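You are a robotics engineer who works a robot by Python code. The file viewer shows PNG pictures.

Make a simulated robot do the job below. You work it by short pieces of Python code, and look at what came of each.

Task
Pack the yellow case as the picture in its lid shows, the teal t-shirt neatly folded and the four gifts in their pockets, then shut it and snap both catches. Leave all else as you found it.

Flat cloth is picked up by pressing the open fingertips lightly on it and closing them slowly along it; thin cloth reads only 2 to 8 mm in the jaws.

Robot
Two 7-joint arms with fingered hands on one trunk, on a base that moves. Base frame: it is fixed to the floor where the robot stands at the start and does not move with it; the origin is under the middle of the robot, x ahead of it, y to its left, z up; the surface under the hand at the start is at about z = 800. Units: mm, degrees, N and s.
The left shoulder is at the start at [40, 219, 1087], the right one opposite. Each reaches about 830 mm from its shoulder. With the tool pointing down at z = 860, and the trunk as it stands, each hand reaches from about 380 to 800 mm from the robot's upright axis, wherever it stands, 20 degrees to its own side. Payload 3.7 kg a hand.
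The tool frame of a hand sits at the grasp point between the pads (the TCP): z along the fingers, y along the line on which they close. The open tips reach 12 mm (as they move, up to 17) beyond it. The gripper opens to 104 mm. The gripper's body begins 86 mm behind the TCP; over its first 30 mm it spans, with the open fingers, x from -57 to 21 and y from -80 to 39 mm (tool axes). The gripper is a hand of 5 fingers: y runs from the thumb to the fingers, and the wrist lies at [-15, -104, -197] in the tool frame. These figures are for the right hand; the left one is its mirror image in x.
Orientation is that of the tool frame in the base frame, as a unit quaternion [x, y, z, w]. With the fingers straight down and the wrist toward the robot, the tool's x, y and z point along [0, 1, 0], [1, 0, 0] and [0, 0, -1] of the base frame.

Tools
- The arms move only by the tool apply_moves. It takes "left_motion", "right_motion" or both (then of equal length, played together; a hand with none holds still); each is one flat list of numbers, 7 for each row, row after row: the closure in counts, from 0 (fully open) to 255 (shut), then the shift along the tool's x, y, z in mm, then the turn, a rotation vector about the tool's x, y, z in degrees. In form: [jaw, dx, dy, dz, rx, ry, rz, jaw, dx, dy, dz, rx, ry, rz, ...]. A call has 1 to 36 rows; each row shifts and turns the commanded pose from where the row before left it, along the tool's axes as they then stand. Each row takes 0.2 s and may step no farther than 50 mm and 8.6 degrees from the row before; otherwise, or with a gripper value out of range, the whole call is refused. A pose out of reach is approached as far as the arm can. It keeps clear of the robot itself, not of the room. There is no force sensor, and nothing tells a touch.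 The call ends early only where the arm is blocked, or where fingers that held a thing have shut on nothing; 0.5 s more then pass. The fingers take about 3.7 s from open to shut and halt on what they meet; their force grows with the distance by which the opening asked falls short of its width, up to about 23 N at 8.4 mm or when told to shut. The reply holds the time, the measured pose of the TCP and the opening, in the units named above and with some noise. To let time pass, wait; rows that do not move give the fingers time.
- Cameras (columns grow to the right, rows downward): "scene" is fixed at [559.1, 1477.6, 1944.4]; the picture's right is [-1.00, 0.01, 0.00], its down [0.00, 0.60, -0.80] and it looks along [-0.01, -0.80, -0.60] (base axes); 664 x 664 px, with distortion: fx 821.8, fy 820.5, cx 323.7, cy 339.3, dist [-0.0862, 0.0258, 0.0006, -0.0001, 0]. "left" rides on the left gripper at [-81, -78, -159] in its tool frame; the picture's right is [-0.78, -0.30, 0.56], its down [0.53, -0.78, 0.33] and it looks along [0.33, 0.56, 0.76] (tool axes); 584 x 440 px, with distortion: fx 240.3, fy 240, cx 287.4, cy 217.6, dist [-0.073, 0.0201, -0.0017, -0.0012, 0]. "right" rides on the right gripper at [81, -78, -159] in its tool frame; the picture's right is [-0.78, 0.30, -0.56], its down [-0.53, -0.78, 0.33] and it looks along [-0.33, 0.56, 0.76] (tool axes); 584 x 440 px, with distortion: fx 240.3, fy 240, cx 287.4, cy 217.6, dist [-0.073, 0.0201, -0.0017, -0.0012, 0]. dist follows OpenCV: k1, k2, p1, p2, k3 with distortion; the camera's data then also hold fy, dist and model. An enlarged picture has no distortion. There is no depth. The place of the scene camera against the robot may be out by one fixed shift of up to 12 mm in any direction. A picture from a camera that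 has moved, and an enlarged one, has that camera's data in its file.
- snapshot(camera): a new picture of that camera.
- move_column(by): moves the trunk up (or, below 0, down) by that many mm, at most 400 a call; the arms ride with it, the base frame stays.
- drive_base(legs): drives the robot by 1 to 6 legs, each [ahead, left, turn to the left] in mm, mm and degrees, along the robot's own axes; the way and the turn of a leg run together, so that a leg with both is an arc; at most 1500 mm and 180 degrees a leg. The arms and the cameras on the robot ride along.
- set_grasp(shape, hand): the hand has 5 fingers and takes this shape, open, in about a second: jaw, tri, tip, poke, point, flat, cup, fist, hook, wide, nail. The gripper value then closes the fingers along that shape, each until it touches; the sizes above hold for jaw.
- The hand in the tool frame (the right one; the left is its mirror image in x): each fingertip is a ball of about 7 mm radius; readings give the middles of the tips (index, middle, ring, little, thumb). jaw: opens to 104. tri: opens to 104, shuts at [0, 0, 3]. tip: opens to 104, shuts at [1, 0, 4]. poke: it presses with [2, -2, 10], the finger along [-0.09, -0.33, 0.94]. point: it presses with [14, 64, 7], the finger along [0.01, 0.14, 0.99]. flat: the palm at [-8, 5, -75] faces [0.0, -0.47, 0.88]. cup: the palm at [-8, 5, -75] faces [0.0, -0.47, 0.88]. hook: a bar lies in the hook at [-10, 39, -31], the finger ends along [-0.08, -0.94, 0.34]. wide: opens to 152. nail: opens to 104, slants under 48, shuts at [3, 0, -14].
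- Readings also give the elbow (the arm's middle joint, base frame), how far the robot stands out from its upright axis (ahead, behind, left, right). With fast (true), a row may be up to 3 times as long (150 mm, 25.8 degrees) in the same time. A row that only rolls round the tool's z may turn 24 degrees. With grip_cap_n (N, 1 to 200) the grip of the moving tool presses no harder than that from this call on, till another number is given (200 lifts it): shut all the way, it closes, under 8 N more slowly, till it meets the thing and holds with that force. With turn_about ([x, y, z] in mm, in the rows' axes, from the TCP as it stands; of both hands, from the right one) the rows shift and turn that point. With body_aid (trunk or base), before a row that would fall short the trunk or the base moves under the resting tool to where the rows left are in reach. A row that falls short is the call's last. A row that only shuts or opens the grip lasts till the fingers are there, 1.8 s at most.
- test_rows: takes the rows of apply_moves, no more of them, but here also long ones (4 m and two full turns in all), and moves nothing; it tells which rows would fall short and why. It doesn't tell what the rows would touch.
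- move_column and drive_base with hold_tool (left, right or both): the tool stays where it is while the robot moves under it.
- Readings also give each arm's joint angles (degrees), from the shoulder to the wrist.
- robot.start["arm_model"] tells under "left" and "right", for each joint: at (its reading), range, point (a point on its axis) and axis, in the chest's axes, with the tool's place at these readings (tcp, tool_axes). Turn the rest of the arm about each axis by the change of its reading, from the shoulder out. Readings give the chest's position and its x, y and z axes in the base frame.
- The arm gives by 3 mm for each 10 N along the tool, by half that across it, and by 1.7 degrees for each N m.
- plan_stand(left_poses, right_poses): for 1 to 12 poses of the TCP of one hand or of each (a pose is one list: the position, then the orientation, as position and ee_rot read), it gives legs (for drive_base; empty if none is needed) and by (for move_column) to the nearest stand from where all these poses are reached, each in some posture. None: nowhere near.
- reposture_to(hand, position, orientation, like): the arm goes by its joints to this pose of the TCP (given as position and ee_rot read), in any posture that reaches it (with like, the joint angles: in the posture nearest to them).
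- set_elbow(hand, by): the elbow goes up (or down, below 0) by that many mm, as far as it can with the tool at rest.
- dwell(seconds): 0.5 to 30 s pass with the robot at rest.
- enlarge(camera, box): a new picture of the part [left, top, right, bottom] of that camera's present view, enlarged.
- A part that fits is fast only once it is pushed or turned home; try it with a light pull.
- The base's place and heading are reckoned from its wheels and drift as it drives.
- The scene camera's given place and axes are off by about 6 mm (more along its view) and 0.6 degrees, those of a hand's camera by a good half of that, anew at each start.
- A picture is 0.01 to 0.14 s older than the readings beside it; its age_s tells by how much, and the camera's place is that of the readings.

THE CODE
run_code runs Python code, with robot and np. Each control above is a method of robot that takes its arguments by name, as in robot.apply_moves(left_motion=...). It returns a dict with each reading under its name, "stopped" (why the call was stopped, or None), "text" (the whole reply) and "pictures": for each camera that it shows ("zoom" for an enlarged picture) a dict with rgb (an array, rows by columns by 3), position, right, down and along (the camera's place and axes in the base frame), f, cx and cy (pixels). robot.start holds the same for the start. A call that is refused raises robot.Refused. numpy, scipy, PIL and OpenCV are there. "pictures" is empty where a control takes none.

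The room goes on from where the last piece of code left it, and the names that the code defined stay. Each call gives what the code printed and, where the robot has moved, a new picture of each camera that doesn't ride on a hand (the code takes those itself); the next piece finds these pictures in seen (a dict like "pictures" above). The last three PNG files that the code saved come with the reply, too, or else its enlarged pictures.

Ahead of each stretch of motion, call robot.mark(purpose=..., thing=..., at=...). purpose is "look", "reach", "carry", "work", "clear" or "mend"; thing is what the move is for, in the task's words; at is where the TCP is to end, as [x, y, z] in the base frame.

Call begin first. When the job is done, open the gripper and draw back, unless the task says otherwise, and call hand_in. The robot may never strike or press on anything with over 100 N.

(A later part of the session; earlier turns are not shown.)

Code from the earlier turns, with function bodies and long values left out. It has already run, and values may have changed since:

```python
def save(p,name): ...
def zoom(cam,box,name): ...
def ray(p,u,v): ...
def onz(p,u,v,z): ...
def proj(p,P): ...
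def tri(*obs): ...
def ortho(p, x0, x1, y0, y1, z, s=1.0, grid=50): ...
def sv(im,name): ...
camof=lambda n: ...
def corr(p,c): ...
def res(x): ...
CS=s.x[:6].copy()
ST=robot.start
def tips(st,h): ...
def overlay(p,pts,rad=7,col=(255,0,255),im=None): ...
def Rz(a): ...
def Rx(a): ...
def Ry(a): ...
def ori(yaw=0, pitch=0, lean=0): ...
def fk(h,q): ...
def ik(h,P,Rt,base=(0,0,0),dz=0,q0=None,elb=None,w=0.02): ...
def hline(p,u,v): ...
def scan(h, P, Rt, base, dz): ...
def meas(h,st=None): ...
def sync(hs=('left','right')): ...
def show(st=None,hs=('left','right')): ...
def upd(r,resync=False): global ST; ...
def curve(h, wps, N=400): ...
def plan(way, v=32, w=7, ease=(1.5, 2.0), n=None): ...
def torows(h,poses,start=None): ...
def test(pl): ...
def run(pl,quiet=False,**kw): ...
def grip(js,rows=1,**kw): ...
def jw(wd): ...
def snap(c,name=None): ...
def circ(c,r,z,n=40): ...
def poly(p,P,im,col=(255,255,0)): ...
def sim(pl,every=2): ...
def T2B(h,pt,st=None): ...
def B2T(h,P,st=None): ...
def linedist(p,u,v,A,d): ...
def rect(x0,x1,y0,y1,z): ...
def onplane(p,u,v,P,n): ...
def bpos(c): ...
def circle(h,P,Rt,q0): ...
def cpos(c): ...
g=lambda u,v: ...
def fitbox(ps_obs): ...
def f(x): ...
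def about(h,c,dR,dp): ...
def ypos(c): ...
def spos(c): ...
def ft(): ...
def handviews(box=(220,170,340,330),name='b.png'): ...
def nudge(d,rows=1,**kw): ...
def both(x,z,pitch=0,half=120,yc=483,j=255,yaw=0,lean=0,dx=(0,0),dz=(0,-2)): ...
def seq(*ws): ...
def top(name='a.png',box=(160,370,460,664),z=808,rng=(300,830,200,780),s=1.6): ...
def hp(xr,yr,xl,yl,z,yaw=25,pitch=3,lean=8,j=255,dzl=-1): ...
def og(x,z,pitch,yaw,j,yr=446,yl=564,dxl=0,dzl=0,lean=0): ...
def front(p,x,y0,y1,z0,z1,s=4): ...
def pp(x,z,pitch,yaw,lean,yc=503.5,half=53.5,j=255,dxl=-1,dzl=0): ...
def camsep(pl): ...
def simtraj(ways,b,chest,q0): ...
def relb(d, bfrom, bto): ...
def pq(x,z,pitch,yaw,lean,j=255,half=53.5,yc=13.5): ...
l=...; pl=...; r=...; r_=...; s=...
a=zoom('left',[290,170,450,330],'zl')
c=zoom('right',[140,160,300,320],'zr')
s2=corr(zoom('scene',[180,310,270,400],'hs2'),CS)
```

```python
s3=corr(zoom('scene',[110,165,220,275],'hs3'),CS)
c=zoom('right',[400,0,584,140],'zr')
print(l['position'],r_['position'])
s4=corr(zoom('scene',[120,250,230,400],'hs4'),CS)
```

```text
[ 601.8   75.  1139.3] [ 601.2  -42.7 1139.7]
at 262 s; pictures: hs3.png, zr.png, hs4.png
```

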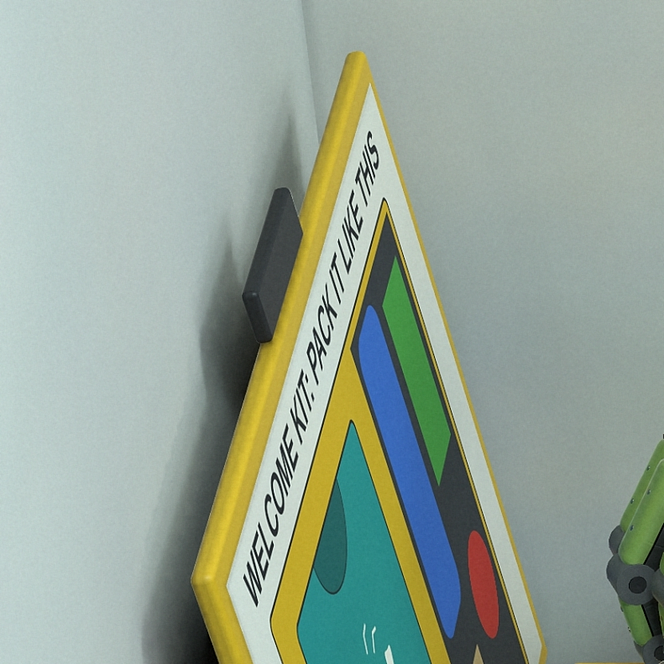

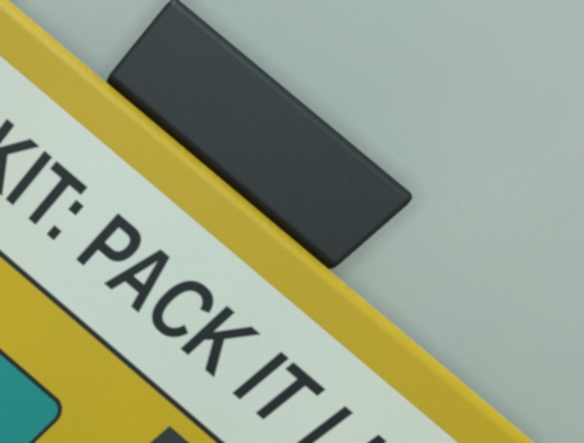

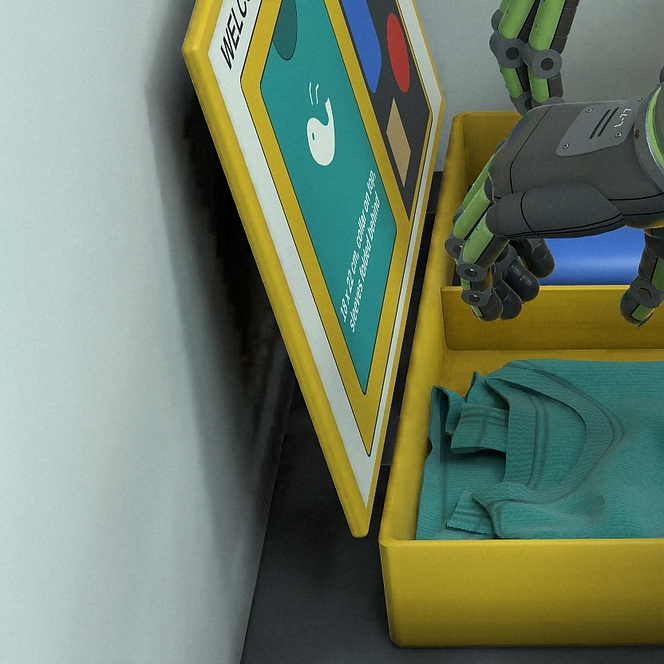

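```python
print('tab top left',tri((s3,256,293),(c,176,2)),'top right',tri((s3,288,190),(c,412,198)))
print('tab base left',tri((s3,270,340),(c,109,78)),'base right',tri((s3,302,228),(c,334,266)))
a=zoom('left',[40,60,140,160],'zl')
print('table back edge',onz(s4,243,660,805),onz(s4,272,485,805),onz(s4,292,400,805))
a2=zoom('left',[0,100,220,380],'zl2')
l=snap('left','l')
```

```text
tab top left (array([ 877.7,  -12. , 1167.8]), [1.0, 1.0]) top right (array([ 878.1,  -89.9, 1167.6]), [1.1, 1.1])
tab base left (array([ 875. ,  -11.1, 1150.1]), [0.6, 0.6]) base right (array([ 875.4,  -90.6, 1151. ]), [0.2, 0.2])
table back edge [892.2 142.3 805. ] [897.6   4.7 805. ] [897.4 -68.7 805. ]
at 262 s; pictures: zl.png, zl2.png, l.png
```

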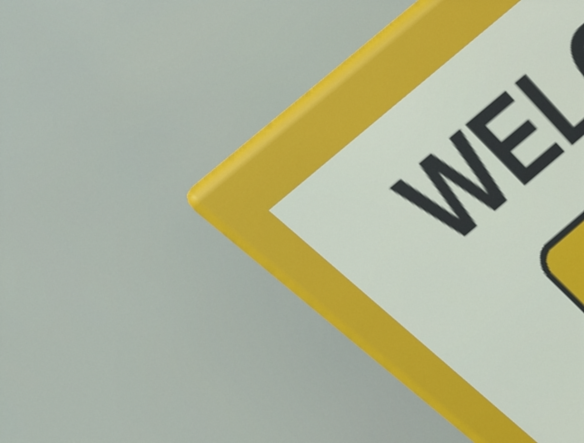

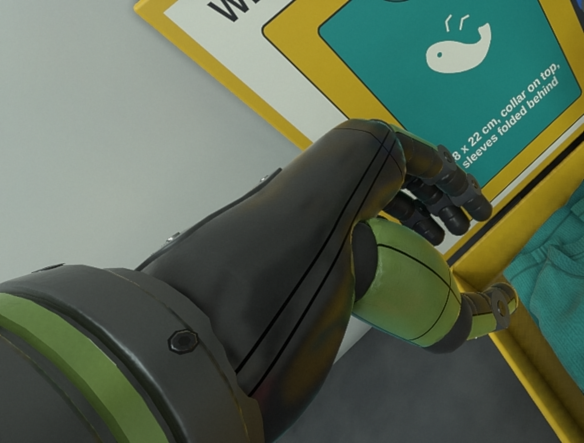

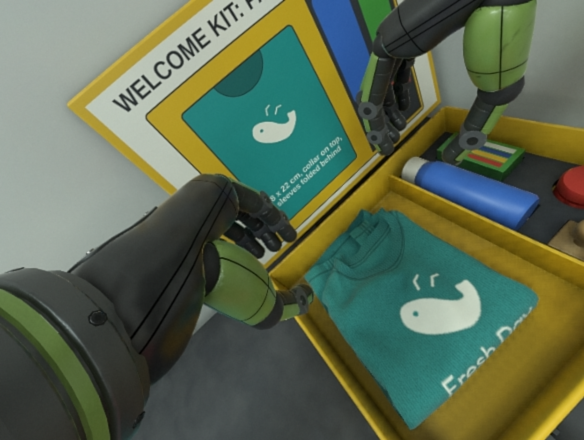

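```python
sc=corr(zoom('scene',[100,0,220,180],'w1'),CS)
for u,v in [(303,20),(317,135)]:
    o,d=ray(s3,u,v)
    print([ (o+d*(yy-o[1])/d[1]).round(1) for yy in (-320,-340)])
sv(np.hstack([l['rgb'],snap('right')['rgb']]),'b.png')
s5=corr(zoom('scene',[90,380,200,664],'w2'),CS)
```

```text
[array([ 910.6, -320. , 1125.8]), array([ 914.5, -340. , 1116.7])]
[array([ 910.7, -320. , 1076.4]), array([ 914.6, -340. , 1066.7])]
at 262 s; pictures: w1.png, b.png, w2.png
```

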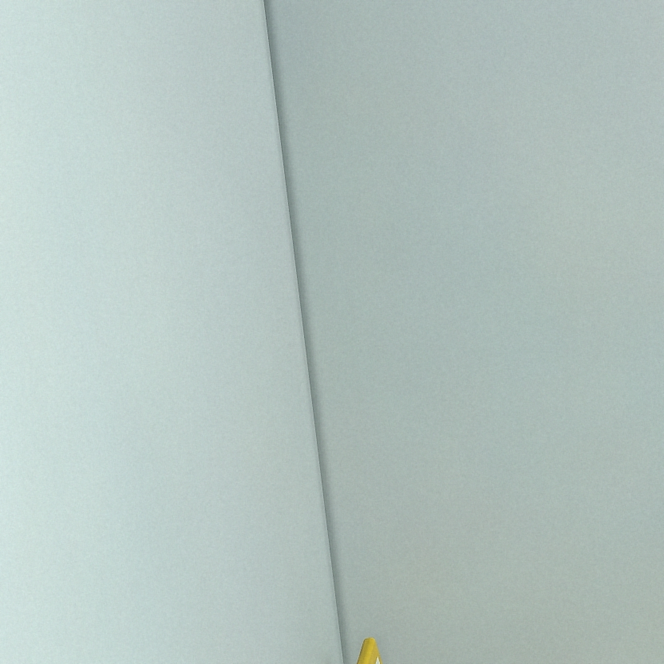

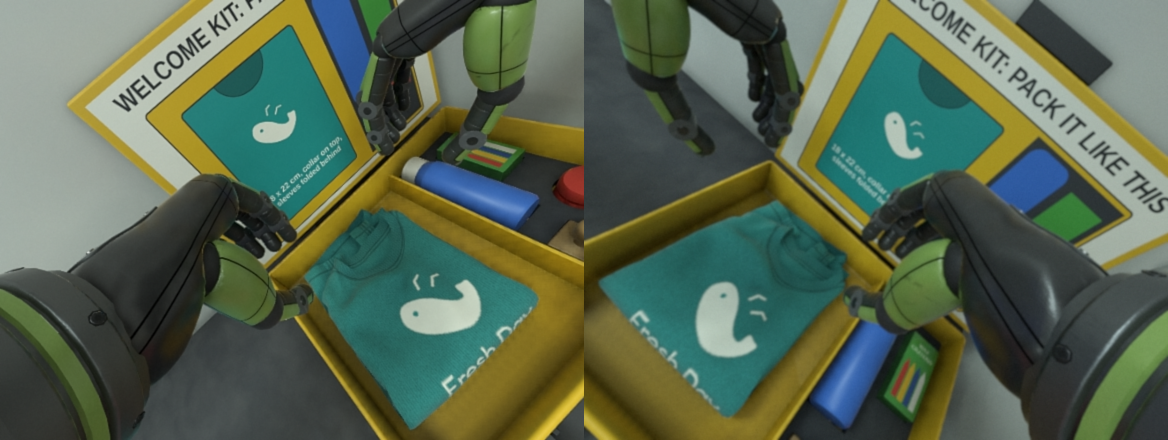

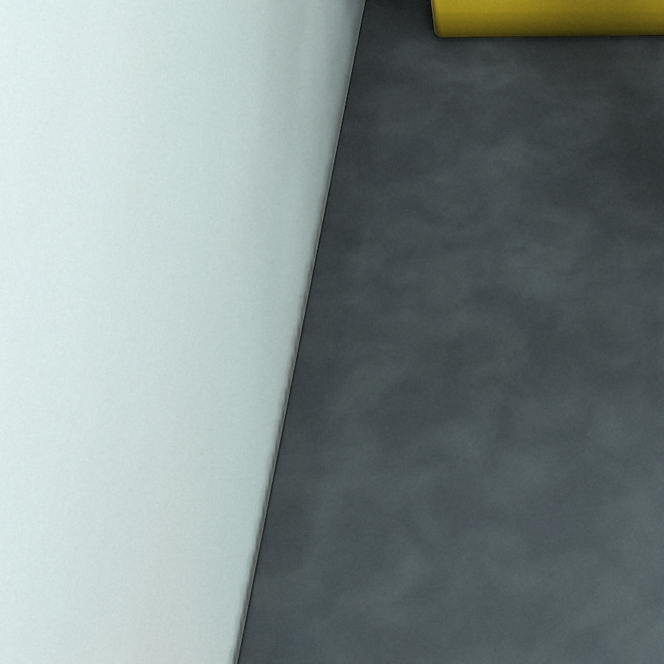

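```python
HX,HZ=826.,874.
def lidpt(th,r,n):
    t=np.radians(th); return np.array([HX-r*np.cos(t)+n*np.sin(t),HZ+r*np.sin(t)+n*np.cos(t)])
def from_f(fx,fz,p,w,y=-62,j=186,yaw=0.6):
    R_=ori(yaw,p,0); o=R_.apply([0,w/2+7,4]); return ([fx-o[0],y,fz-o[2]],R_,j)
def from_t(tx,tz,p,w,y=-62,j=186,yaw=0.6):
    R_=ori(yaw,p,0); o=R_.apply([0,-w/2-7,2.5]); return ([tx-o[0],y,tz-o[2]],R_,j)
appr=[([765,-60,1085],ori(10,24,-5),175),([822,-62,1158],ori(2,36,0),186),from_f(884,1190,38,30)]
lw=[([690,140,1000],ori(-28,14,8),190),([660,200,1000],ori(-36,20,4),225),([645,235,990],ori(-40,24,0),255)]
pl=plan({'right':appr,'left':lw},v=28,w=6); r=test(pl); sim(pl,6)
arc=[from_f(892,1176,38,30),from_f(*lidpt(100,286,16),38,30)]
for th,p,rf in [(92,39,286),(84,40,286)]: arc.append(from_f(*lidpt(th,rf,15),p,27,j=195))
for th,p,rt in [(72,42,268),(60,44,273),(45,47,279),(30,49,282),(15,51,284),(5,52,285)]: arc.append(from_t(*lidpt(th,rt,-7),p,27,j=195))
q0={'right':ST['right_joint angles']}
o=simtraj({'right':appr+arc},ST['robot x, y, heading'],ST['chest position'][2],q0)
for (p,_,_),x in zip(appr+arc,o['right']): print(np.round(p),x)
```

```text
11 rows: every row is in reach
left fingertips at the last pose, as now bent (base frame): [[661.0, 214.0, 997.0], [672.0, 227.0, 997.0], [681.0, 241.0, 1000.0], [689.0, 254.0, 1012.0], [628.0, 249.0, 976.0]]
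right fingertips at the last pose, as now bent (base frame): [[887.0, -56.0, 1191.0], [887.0, -73.0, 1191.0], [885.0, -90.0, 1194.0], [880.0, -104.0, 1205.0], [845.0, -63.0, 1159.0]]
r 0 [723. -56. 994.] wr [ 607. -146. 1162.] el [ 338. -152. 1044.] q [ 66.  33. -36.  69.  72. -71. -11.] err 0.0
r 6 [ 799.  -62. 1136.] wr [ 609.  -98. 1248.] el [ 368. -133. 1084.] q [ 75.  28. -36.  70.  49. -58.   7.] err 0.0
r 10 [ 864.  -62. 1180.] wr [ 661.  -79. 1271.] el [ 404.  -86. 1128.] q [ 84.  18. -38.  50.  42. -47.   5.] err 0.0
l 0 [718.  92. 987.] wr [ 607.  186. 1157.] el [ 529.  468. 1135.] q [ 88.  11. -85.  79.  49. -63.  68.] err 0.0
l 6 [ 671.  177. 1000.] wr [ 556.  293. 1153.] el [ 516.  583. 1132.] q [ 88.  32. -85. 107.  44. -59.  65.] err 0.0
l 10 [645. 235. 990.] wr [ 520.  359. 1128.] el [ 485.  651. 1120.] q [ 84.  46. -86. 121.  35. -55.  64.] err 0.0
[ 765  -60 1085] (array([ 351., -147., 1065.]), array([ 598., -122., 1221.]), np.float64(0.0), array([ 71.,  32., -34.,  73.,  60., -63.,   1.]))
[ 822  -62 1158] (array([ 381., -118., 1092.]), array([ 622.,  -84., 1256.]), np.float64(0.0), array([ 77.,  25., -36.,  66.,  42., -54.,  10.]))
[ 864.  -62. 1180.] (array([ 405.,  -85., 1127.]), array([ 661.,  -79., 1271.]), np.float64(0.0), array([ 84.,  18., -37.,  50.,  42., -47.,   5.]))
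[ 872.  -62. 1166.] (array([ 407.,  -80., 1123.]), array([ 669.,  -79., 1257.]), np.float64(0.0), array([ 84.,  17., -37.,  47.,  42., -45.,   3.]))
[ 872.  -62. 1142.] (array([ 404.,  -84., 1106.]), array([ 668.,  -79., 1234.]), np.float64(0.0), array([ 80.,  18., -37.,  50.,  41., -44.,   5.]))
[ 833.  -62. 1150.] (array([ 382., -114., 1080.]), array([ 627.,  -79., 1237.]), np.float64(0.0), array([ 75.,  24., -36.,  66.,  38., -50.,  12.]))
[ 793.  -62. 1150.] (array([ 358., -137., 1059.]), array([ 586.,  -79., 1234.]), np.float64(0.0), array([ 70.,  29., -34.,  80.,  36., -54.,  17.]))
[ 750.  -62. 1142.] (array([ 326., -159., 1035.]), array([ 541.,  -79., 1219.]), np.float64(0.0), array([ 63.,  35., -31.,  93.,  35., -56.,  22.]))
[ 696.  -62. 1123.] (array([ 280., -181., 1008.]), array([ 485.,  -79., 1192.]), np.float64(0.0), array([ 52.,  42., -26., 108.,  33., -57.,  28.]))
[ 636.  -62. 1083.] (array([ 209., -195.,  973.]), array([ 421.,  -79., 1141.]), np.float64(0.0), array([ 34.,  48., -18., 123.,  27., -52.,  33.]))
[ 590.  -62. 1026.] (array([ 136., -183.,  937.]), array([ 373.,  -79., 1077.]), np.float64(0.0), array([ 12.,  48.,  -7., 130.,  19., -43.,  35.]))
[561. -62. 958.] (array([  73., -145.,  904.]), array([ 342.,  -79., 1001.]), np.float64(0.0), array([ -7.,  42.,  -1., 130.,  10., -29.,  32.]))
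[552. -62. 910.] (array([  48., -117.,  889.]), array([333., -79., 949.]), np.float64(0.0), array([-13.,  37.,  -1., 125.,   6., -18.,  30.]))
at 262 s; pictures: scene
```

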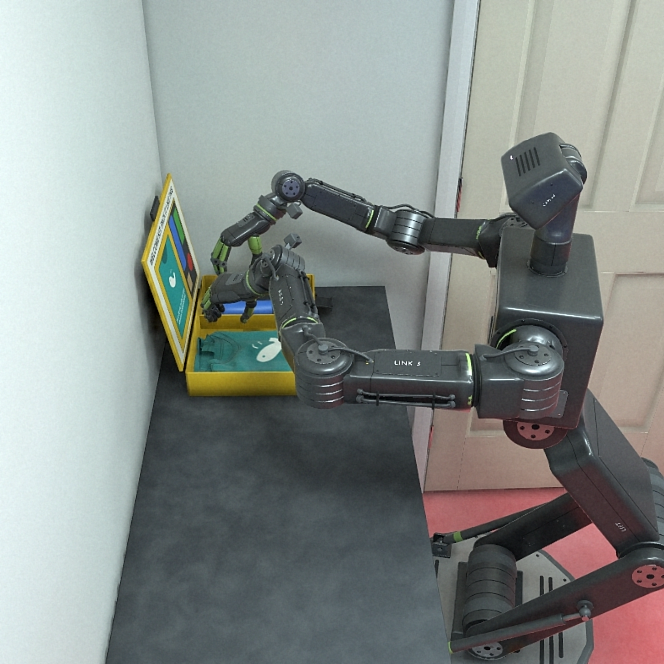

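```python
lw=[([715,150,985],ori(-28,15,8),190),([722,210,960],ori(-36,22,4),225),([730,240,915],ori(-40,28,0),255)]
pl=plan({'right':appr,'left':lw},v=28,w=6); print(camsep(pl)); r=test(pl)
if r['text'].startswith('every'):
    robot.mark(purpose='reach',thing='lid of the yellow case',at=list(appr[-1][0]))
    run(pl)
    s3=corr(zoom('scene',[120,150,230,260],'hs3'),CS)
    s=corr(zoom('scene',[170,240,350,420],'hs'),CS)
    l=snap('left'); r_=snap('right'); sv(np.hstack([l['rgb'],r_['rgb']]),'b.png')
    print(tips(ST,'right'))
```

```text
[123, 140, 158, 178, 200, 226, 255, 284, 326, 361, 373]
11 rows: every row is in reach
left fingertips at the last pose, as now bent (base frame): [[745.0, 219.0, 923.0], [756.0, 232.0, 923.0], [766.0, 246.0, 927.0], [772.0, 260.0, 939.0], [714.0, 253.0, 900.0]]
right fingertips at the last pose, as now bent (base frame): [[887.0, -56.0, 1191.0], [887.0, -73.0, 1191.0], [885.0, -90.0, 1195.0], [879.0, -104.0, 1205.0], [845.0, -63.0, 1160.0]]
t 265.5 stopped None base [128.6, 284.6, -11.8] chest [135.3, 286.6, 1140.3]
right [ 863.9  -62.6 1178.5] off cmd [-0.3 -0.6 -1.1] 0.2 w 29.3 elbow [404.1, -88.0, 1124.1] q [83.7, 19.1, -36.9, 52.1, 42.4, -48.3, 5.2]
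left [730.3 238.8 914.7] off cmd [ 0.3 -1.2 -0.3] 0.3 w 0.0 elbow [488.0, 642.2, 1072.1] q [73.5, 42.8, -86.8, 103.0, 22.2, -36.6, 62.7]
[[ 882.9  -55.8 1187.7]
 [ 883.6  -73.2 1187.9]
 [ 881.8  -89.9 1192.4]
 [ 875.  -105.7 1202.3]
 [ 847.9  -63.1 1162. ]]
at 266 s; pictures: scene, hs3.png, hs.png, b.png
```

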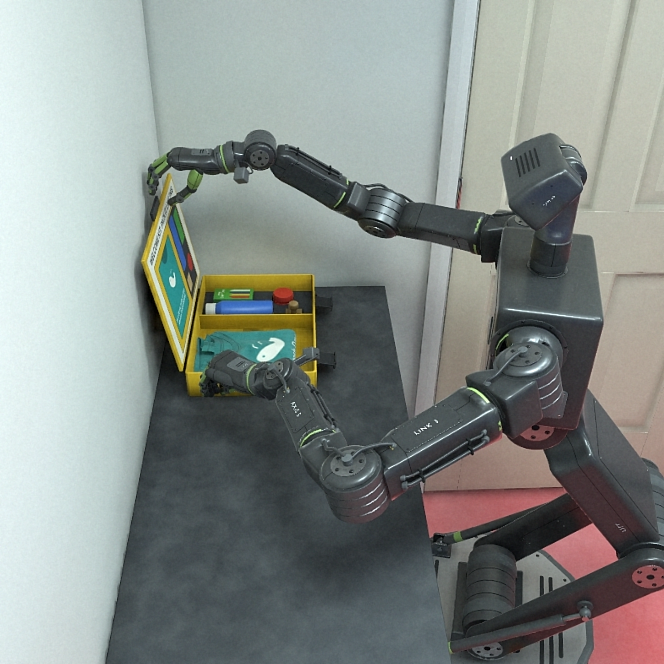

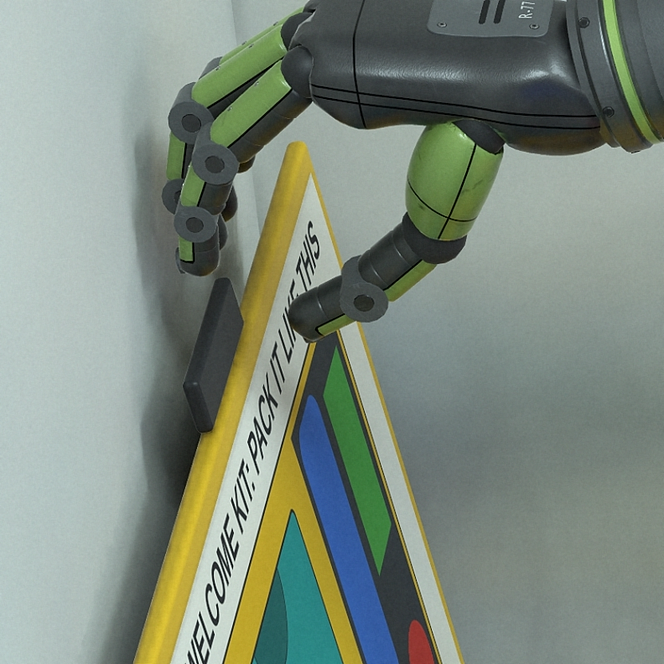

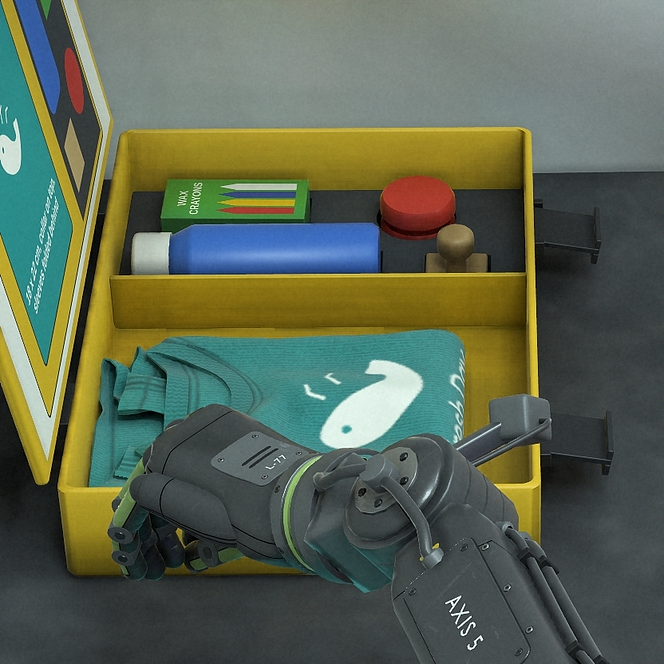

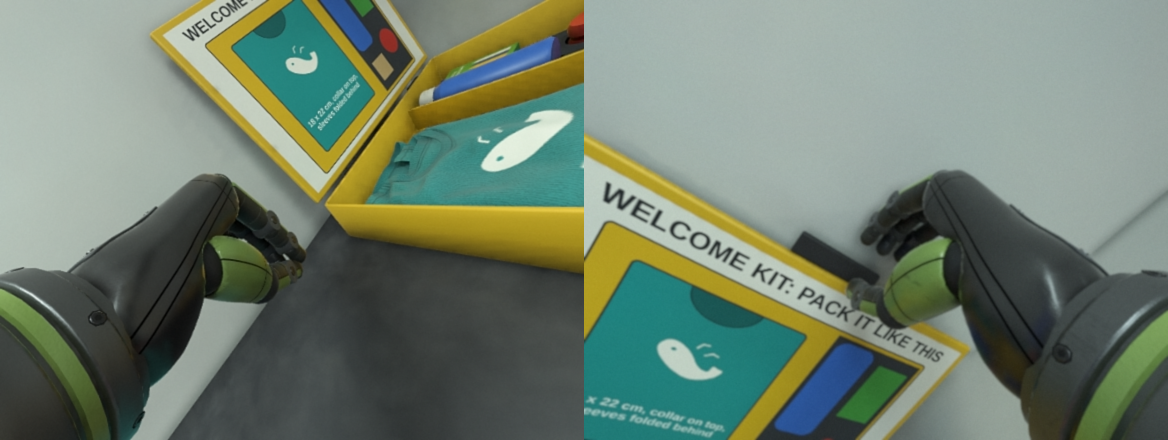

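```python
T=tips(ST,'right'); print([np.round(proj(s3,t),0) for t in T])
def ony(p,u,v,y):
    o,d=ray(p,u,v); return (o+d*(y-o[1])/d[1]).round(1)
print('index seen',ony(s3,199,257,-56),'thumb',ony(s3,310,315,-63),'DIP',ony(s3,194,224,-48),'PIP',ony(s3,214,163,-48))
print('tab outer top',ony(s3,183,385,-11),ony(s3,216,279,-90),'inner top',ony(s3,194,386,-11))
print('mid fingers back',ony(s3,163,195,-90),ony(s3,167,120,-90))
```

```text
[array([[194., 268.]]), array([[199., 245.]]), array([[210., 212.]]), array([[233., 166.]]), array([[307., 326.]])]
index seen [ 880.6  -56.  1191.8] thumb [ 846.3  -63.  1166.1] DIP [ 879.2  -48.  1208. ] PIP [ 869.7  -48.  1230.4]
tab outer top [ 882.4  -11.  1166.4] [ 882.8  -90.  1166.6] inner top [ 878.7  -11.  1166. ]
mid fingers back [ 897.4  -90.  1198.9] [ 892.5  -90.  1226.9]
at 266 s; pictures: none, as the robot has not moved
```

```python
OFF=np.array([2,-4.])
w1=[from_f(892,1177,45,35,j=171),from_f(894,1162,47,37,j=165),from_f(887,1152,47,37,j=165),from_f(*(lidpt(93,286,16)+OFF),46,33,j=177)]
pl=plan({'right':w1},v=[9,8,8,11],w=4); r=test(pl)
if r['text'].startswith('every'):
    robot.mark(purpose='work',thing='lid of the yellow case',at=list(w1[-1][0]))
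    run(pl)
    s3=corr(zoom('scene',[120,150,230,260],'hs3'),CS)
    s=corr(zoom('scene',[170,240,350,420],'hs'),CS)
    l=snap('left'); r_=snap('right'); sv(np.hstack([l['rgb'],r_['rgb']]),'b.png')
    print(tips(ST,'right'))
```

```text
10 rows: every row is in reach
right fingertips at the last pose, as now bent (base frame): [[857.0, -56.0, 1152.0], [858.0, -73.0, 1152.0], [856.0, -90.0, 1155.0], [848.0, -105.0, 1165.0], [827.0, -62.0, 1122.0]]
t 268.0 stopped None base [128.6, 284.6, -11.8] chest [135.0, 286.6, 1140.3]
right [ 839.8  -62.4 1139.7] off cmd [ 0.1 -0.4 -0.9] 0.1 w 26.7 elbow [372.0, -118.1, 1057.1] q [69.9, 26.0, -35.4, 70.9, 34.0, -41.2, 15.5]
[[ 857.4  -55.6 1151.4]
 [ 855.8  -73.2 1150.9]
 [ 851.8  -89.7 1151.7]
 [ 845.3 -104.9 1162.1]
 [ 828.4  -62.  1124.6]]
at 269 s; pictures: scene, hs3.png, hs.png, b.png
```

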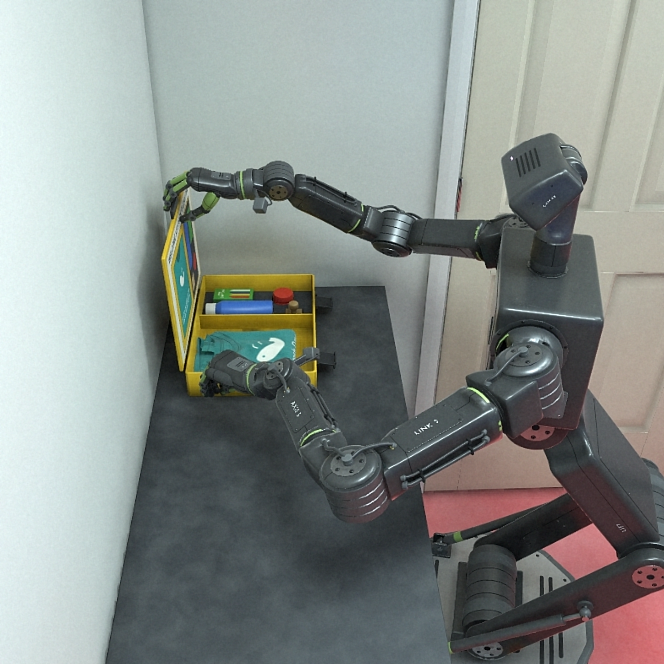

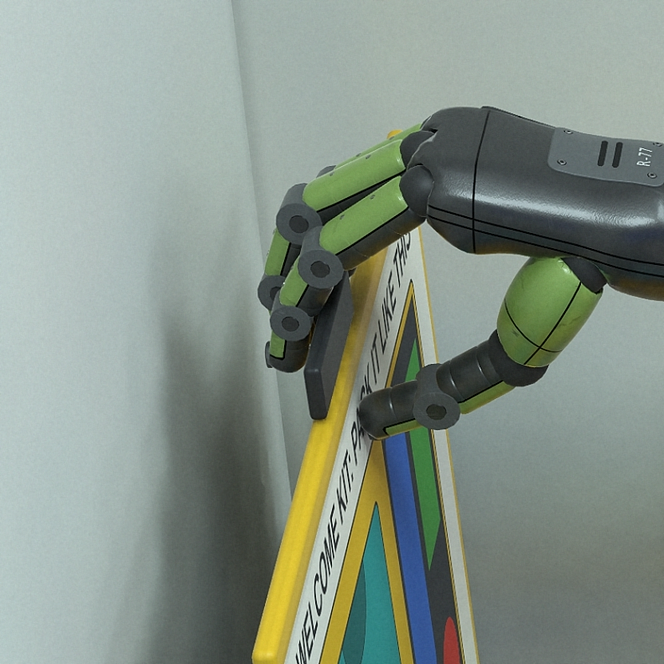

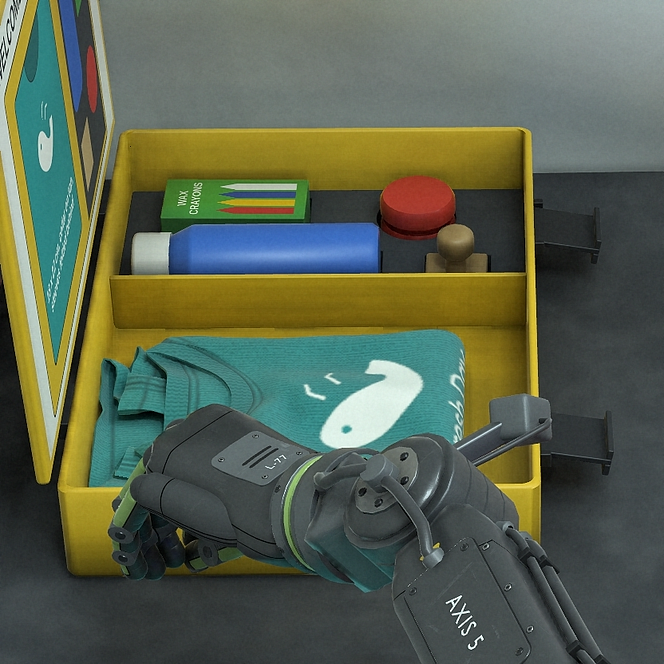

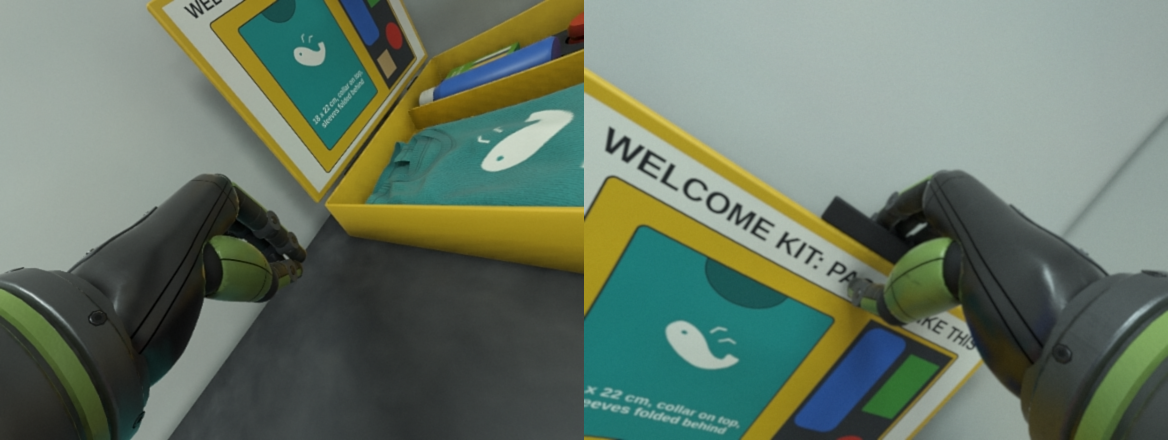

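```python
a=zoom('left',[280,160,380,260],'zl'); s4=corr(zoom('scene',[160,340,215,395],'hs4'),CS)
print('tab top inner',ony(s3,317,371,-11),'outer',ony(s3,305,371,-11),'base',ony(s3,326,418,-11))
print('index',ony(s3,288,353,-56),'thumb',ony(s3,378,417,-62))
print('top-left corner',tri((s3,268,657),(l,149,5)))
```

```text
tab top inner [ 836.6  -11.  1171.4] outer [ 840.6  -11.  1171.4] base [ 835.4  -11.  1153.6]
index [ 854.2  -56.  1155.1] thumb [ 826.5  -62.  1126.8]
top-left corner (array([ 835.5,  132.9, 1145.9]), [0.9, 0.9])
at 271 s; pictures: zl.png, hs4.png
```

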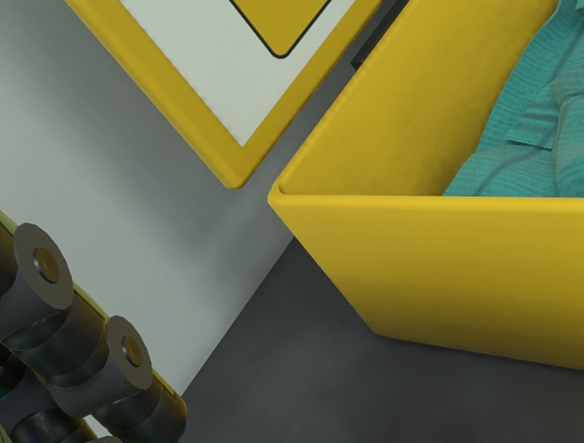

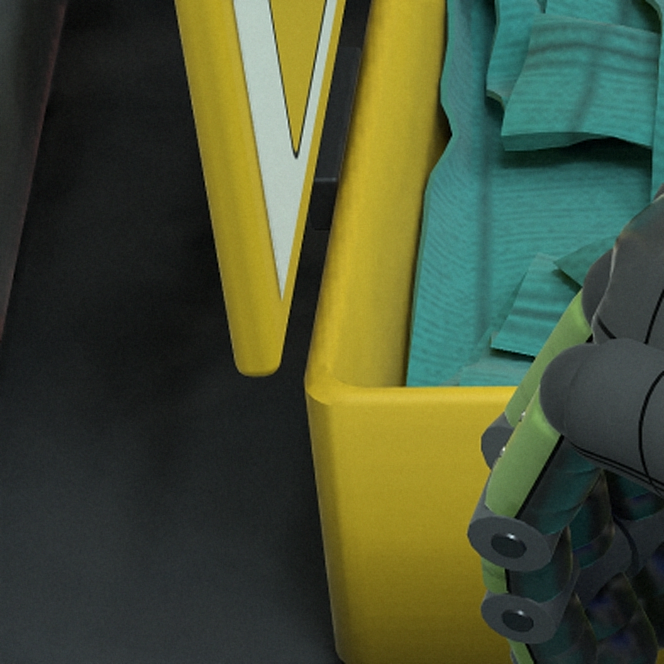

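```python
OFF=np.array([2,-3.]); w=26
arc=[from_f(*(lidpt(84,286,17)+OFF),45,w,j=177)]
for th,p,rt in [(72,45,267),(60,46,273),(45,48,278),(30,50,281),(17,51,283),(7,52,284)]: arc.append(from_t(*(lidpt(th,rt,-7)+OFF),p,w,j=177))
pl=plan({'right':arc},v=[16,22,24,24,24,22,16],w=4); r=test(pl)
if r['text'].startswith('every'):
    robot.mark(purpose='work',thing='lid of the yellow case',at=list(arc[-1][0]))
    run(pl)
    s=corr(zoom('scene',[270,240,400,400],'hs'),CS)
    l=snap('left'); r_=snap('right'); sv(np.hstack([l['rgb'],r_['rgb']]),'b.png')
    c=zoom('right',[200,180,360,340],'zr')
    print(tips(ST,'right'))
```

```text
21 rows: every row is in reach
right fingertips at the last pose, as now bent (base frame): [[572.0, -56.0, 929.0], [571.0, -73.0, 928.0], [567.0, -90.0, 928.0], [557.0, -105.0, 936.0], [546.0, -63.0, 897.0]]
t 276.7 stopped None base [128.6, 284.6, -11.8] chest [132.9, 286.7, 1139.9]
right [556.3 -62.5 915.5] off cmd [ 0.7 -0.5 -0.5] 0.1 w 31.3 elbow [52.0, -131.2, 900.9] q [-12.4, 40.9, -2.4, 125.8, -0.5, -19.3, 39.5]
[[ 573.3  -55.7  931.6]
 [ 573.5  -73.6  931.2]
 [ 570.9  -90.4  933.6]
 [ 563.1 -105.   943.6]
 [ 543.5  -62.8  895.1]]
at 277 s; pictures: scene, hs.png, b.png, zr.png
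```

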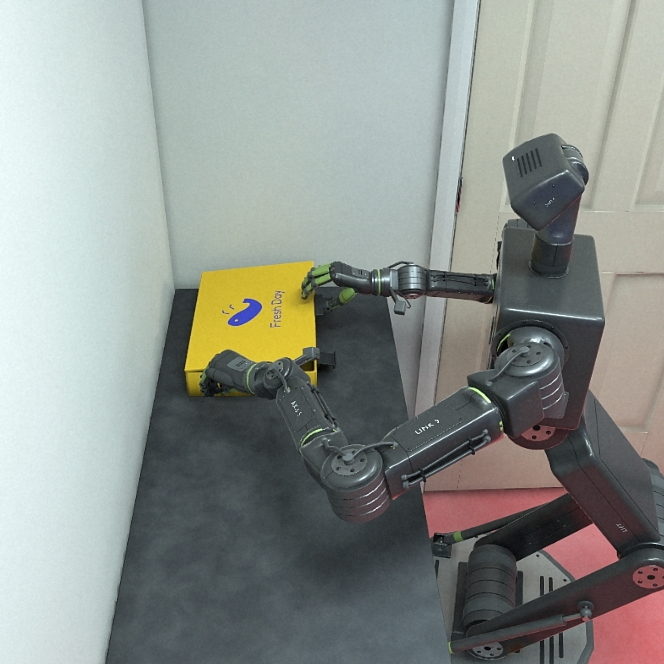

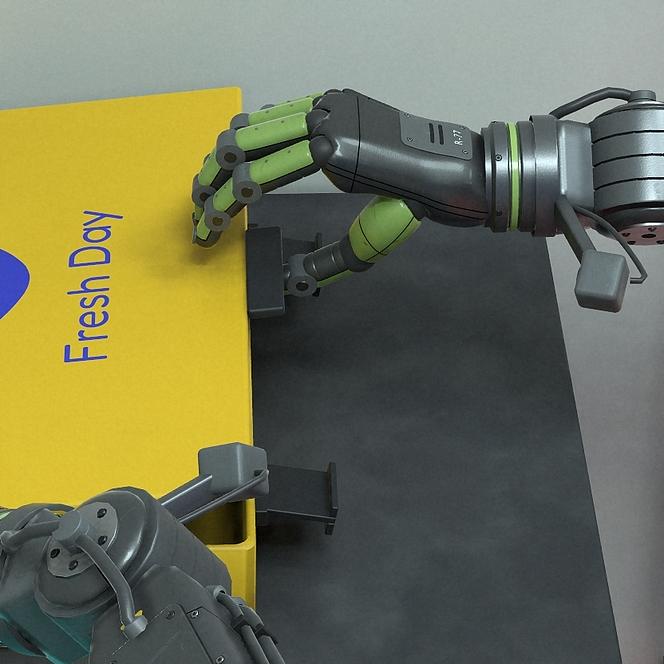

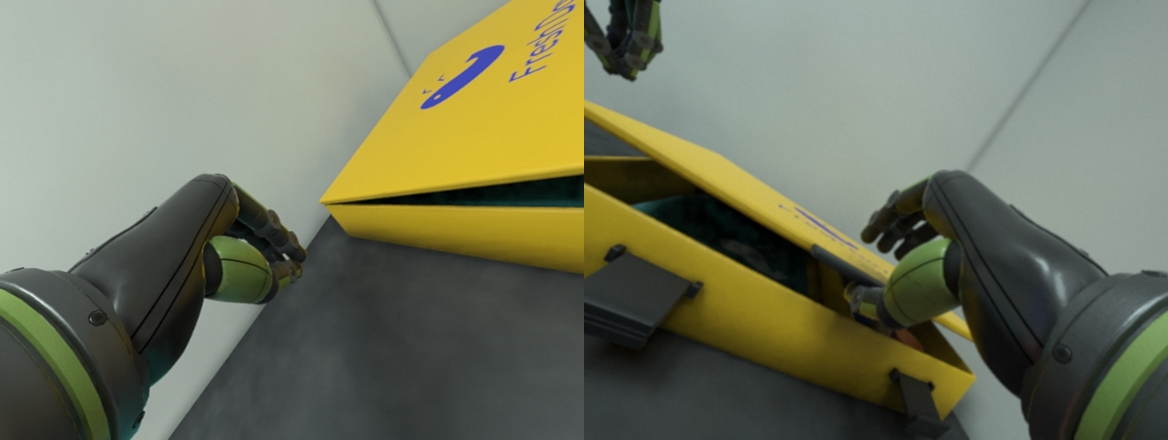

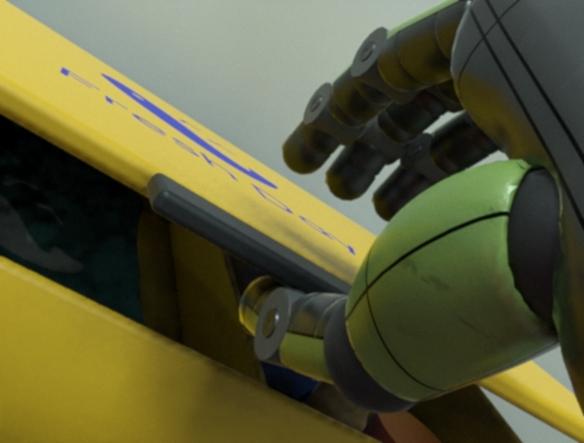

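```python
c1=zoom('right',[0,230,150,370],'c1'); c2=zoom('right',[280,340,400,440],'c2')
s6=corr(zoom('scene',[300,335,350,385],'s6'),CS)
```

```text
at 277 s; pictures: c1.png, c2.png, s6.png
```

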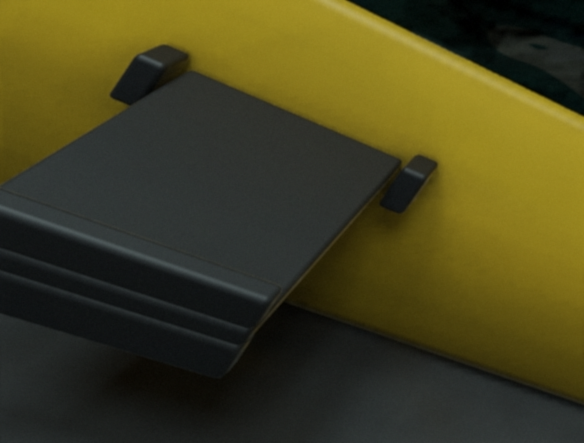

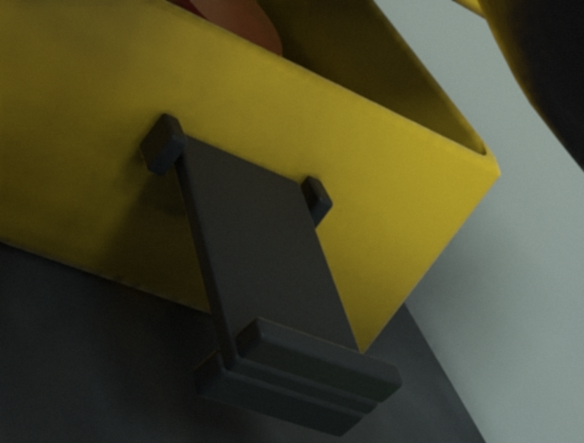

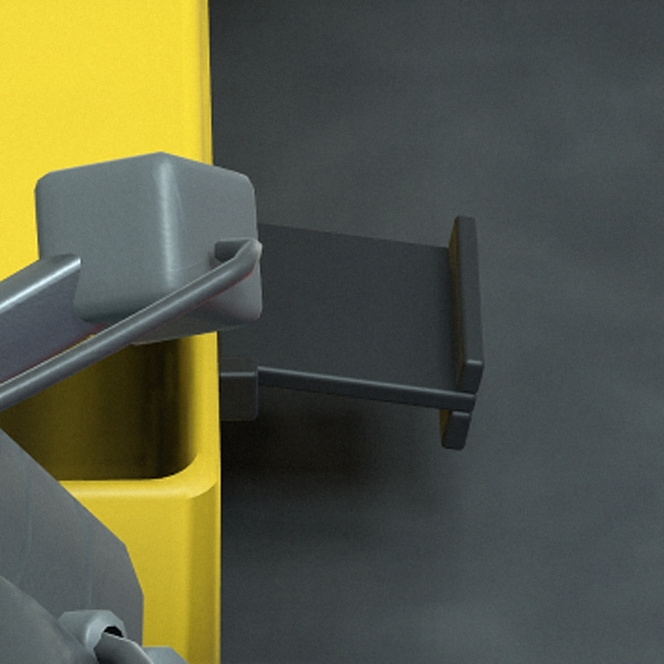

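```python
print('upper lip right corner',tri((s6,474,219),(c1,274,297)))
print('left bracket outer top',tri((s6,256,372),(c1,140,57)),'bottom',tri((s6,256,418),(c1,111,96)))
print('plate/lip right',tri((s6,447,247),(c1,284,289)))
for n,(u,v) in dict(lipTop=(481,363),lipTopIn=(462,363),plateEnd=(475,402),lowLip=(462,447),lowLipIn=(444,445),root=(260,375),rootTop=(260,368)).items(): print(n,ony(s6,u,v,79))
print('right catch, right cam on z=836:',[onz(c2,u,v,843).round(0) for u,v in [(185,137),(303,185)]],[onz(c2,u,v,843).round(0) for u,v in [(240,338),(400,385)]])
print('left catch',[onz(c1,u,v,843).round(0) for u,v in [(192,72),(400,160)]],onz(c1,274,297,843).round(0))
print('case right corner',onz(c2,499,170,873).round(0))
```

```text
upper lip right corner (array([503.2,  34.7, 845.3]), [1.5, 1.5])
left bracket outer top (array([539.8,  80.8, 849. ]), [2.0, 2.0]) bottom (array([539.8,  81.2, 839.8]), [2.0, 2.0])
plate/lip right (array([508.4,  35.6, 841.3]), [0.4, 0.4])
lipTop [504.4  79.  851. ]
lipTopIn [507.5  79.  851.1]
plateEnd [505.3  79.  843. ]
lowLip [507.3  79.  833.6]
lowLipIn [510.2  79.  834. ]
root [540.4  79.  848.9]
rootTop [540.4  79.  850.4]
right catch, right cam on z=836: [array([ 549., -151.,  843.]), array([ 551., -191.,  843.])] [array([ 503., -142.,  843.]), array([ 505., -187.,  843.])]
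left catch [array([548.,  77., 843.]), array([548.,  37., 843.])] [504.  36. 843.]
case right corner [ 541. -229.  873.]
at 277 s; pictures: none, as the robot has not moved
```

```python
w=31
d1=[from_t(542,878,52,w,j=177),from_t(539,861,52,w,j=177)]
pl=plan({'right':d1},v=9,w=4); r=test(pl)
rw=[from_t(515,856,53,w,y=-55,j=177),from_t(492,838,56,36,y=5,j=165),from_t(492,822,57,38,y=57,j=165)]
lw=[([725,200,935],ori(-43,26,0),255),([712,90,930],ori(-47,21,0),255),([700,-5,903],ori(-50,17,0),255)]
q0={h:ST[h+'_joint angles'] for h in ['right','left']}
o=simtraj({'right':d1+rw+[from_t(510,822,57,38,y=57),from_t(535,872,57,38,y=57),from_t(492,822,57,38,y=-169),from_t(537,872,57,38,y=-169)],'left':lw+[([690,-70,890],ori(-55,25,0),255)]},ST['robot x, y, heading'],ST['chest position'][2],q0)
for h in o:
    for x in o[h]: print(h,x)
if r['text'].startswith('every'):
    robot.mark(purpose='work',thing='lid of the yellow case',at=list(d1[-1][0]))
    run(pl)
    pl=plan({'right':rw,'left':lw},v=[18,28,24],w=5); r=test(pl)
    if r['text'].startswith('every'):
        robot.mark(purpose='reach',thing='left catch',at=list(rw[-1][0]))
        run(pl)
    s=corr(zoom('scene',[170,240,420,420],'hs'),CS)
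    l=snap('left'); r_=snap('right'); sv(np.hstack([l['rgb'],r_['rgb']]),'b.png')
    c=zoom('right',[180,180,360,360],'zr')
    print(tips(ST,'right'),tips(ST,'left'))
```

```text
6 rows: every row is in reach
right fingertips at the last pose, as now bent (base frame): [[568.0, -56.0, 895.0], [568.0, -73.0, 895.0], [565.0, -90.0, 897.0], [558.0, -105.0, 907.0], [539.0, -63.0, 858.0]]
right (array([  48., -123.,  892.]), array([334., -79., 936.]), np.float64(0.0), array([-13.,  38.,  -3., 123.,  -3., -17.,  38.]))
right (array([  42., -113.,  887.]), array([331., -79., 919.]), np.float64(0.0), array([-14.,  36.,  -3., 121.,  -4., -13.,  38.]))
right (array([ 15., -97., 886.]), array([306., -72., 911.]), np.float64(0.0), array([-21.,  34.,  -0., 124.,  -6., -10.,  37.]))
right (array([-10., -24., 864.]), array([282., -12., 884.]), np.float64(0.0), array([-26.,  21.,  -4., 127., -14.,  -5.,  30.]))
right (array([-11.,  33., 853.]), array([282.,  40., 865.]), np.float64(0.0), array([-27.,  10.,  -9., 125., -20.,  -2.,  25.]))
right (array([  7.,  30., 846.]), array([300.,  40., 865.]), np.float64(0.0), array([-24.,  10., -10., 123., -20.,  -4.,  25.]))
right (array([ 44.,   4., 837.]), array([325.,  40., 915.]), np.float64(0.0), array([-16.,  14., -13., 128., -16., -17.,  25.]))
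right (array([  -1., -126.,  914.]), array([ 282., -186.,  865.]), np.float64(0.1), array([-25.,  40.,  10., 105.,  -2.,  15.,  43.]))
right (array([  35., -157.,  926.]), array([ 327., -186.,  915.]), np.float64(0.0), array([-16.,  46.,   6., 108.,   0.,   5.,  46.]))
left (array([ 503.,  609., 1092.]), array([ 603.,  334., 1067.]), np.float64(0.0), array([ 79.,  37., -89.,  99.,  32., -37.,  58.]))
left (array([ 527.,  504., 1101.]), array([ 608.,  223., 1077.]), np.float64(0.0), array([ 83.,  18., -91.,  84.,  41., -40.,  53.]))
left (array([ 514.,  401., 1094.]), array([ 610.,  125., 1061.]), np.float64(0.1), array([ 82.,  -1., -92.,  61.,  50., -38.,  43.]))
left (array([ 491.,  353., 1071.]), array([ 600.,   84., 1025.]), np.float64(0.0), array([ 77., -10., -92.,  49.,  44., -25.,  42.]))
t 278.3 stopped None base [128.6, 284.6, -11.8] chest [132.9, 286.9, 1139.9]
right [551.5 -62.7 879.2] off cmd [ 0.6 -0.7 -1.1] 0.3 w 30.7 elbow [41.1, -111.0, 890.0] q [-15.2, 36.8, -2.5, 121.5, -3.4, -13.0, 37.8]
13 rows: every row is in reach
left fingertips at the last pose, as now bent (base frame): [[698.0, -15.0, 901.0], [711.0, -3.0, 900.0], [723.0, 9.0, 904.0], [733.0, 19.0, 916.0], [698.0, -3.0, 900.0]]
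right fingertips at the last pose, as now bent (base frame): [[520.0, 63.0, 861.0], [520.0, 46.0, 861.0], [517.0, 29.0, 863.0], [509.0, 14.0, 872.0], [494.0, 56.0, 823.0]]
t 281.4 stopped None base [128.6, 284.6, -11.8] chest [132.7, 286.2, 1140.1]
right [504.8  55.7 844.5] off cmd [ 0.7 -1.3 -0.7] 0.2 w 34.8 elbow [-10.9, 35.0, 856.2] q [-27.9, 11.0, -8.4, 125.1, -19.1, -2.0, 24.8]
left [700.1  -6.9 902.7] off cmd [ 0.1 -1.9 -0.3] 0.4 w 0.0 elbow [517.0, 402.1, 1098.8] q [82.8, -1.5, -94.5, 61.5, 50.2, -36.7, 45.4]
[[521.5  61.4 863.6]
 [522.9  45.6 864. ]
 [519.1  27.9 865.9]
 [510.5  12.6 874.6]
 [493.2  55.2 820.9]] [[698.1 -16.2 900.7]
 [711.6  -3.5 899.9]
 [723.    7.5 903.9]
 [733.7  18.7 915.4]
 [698.4  -3.8 899.5]]
at 281 s; pictures: scene, hs.png, b.png, zr.png
```

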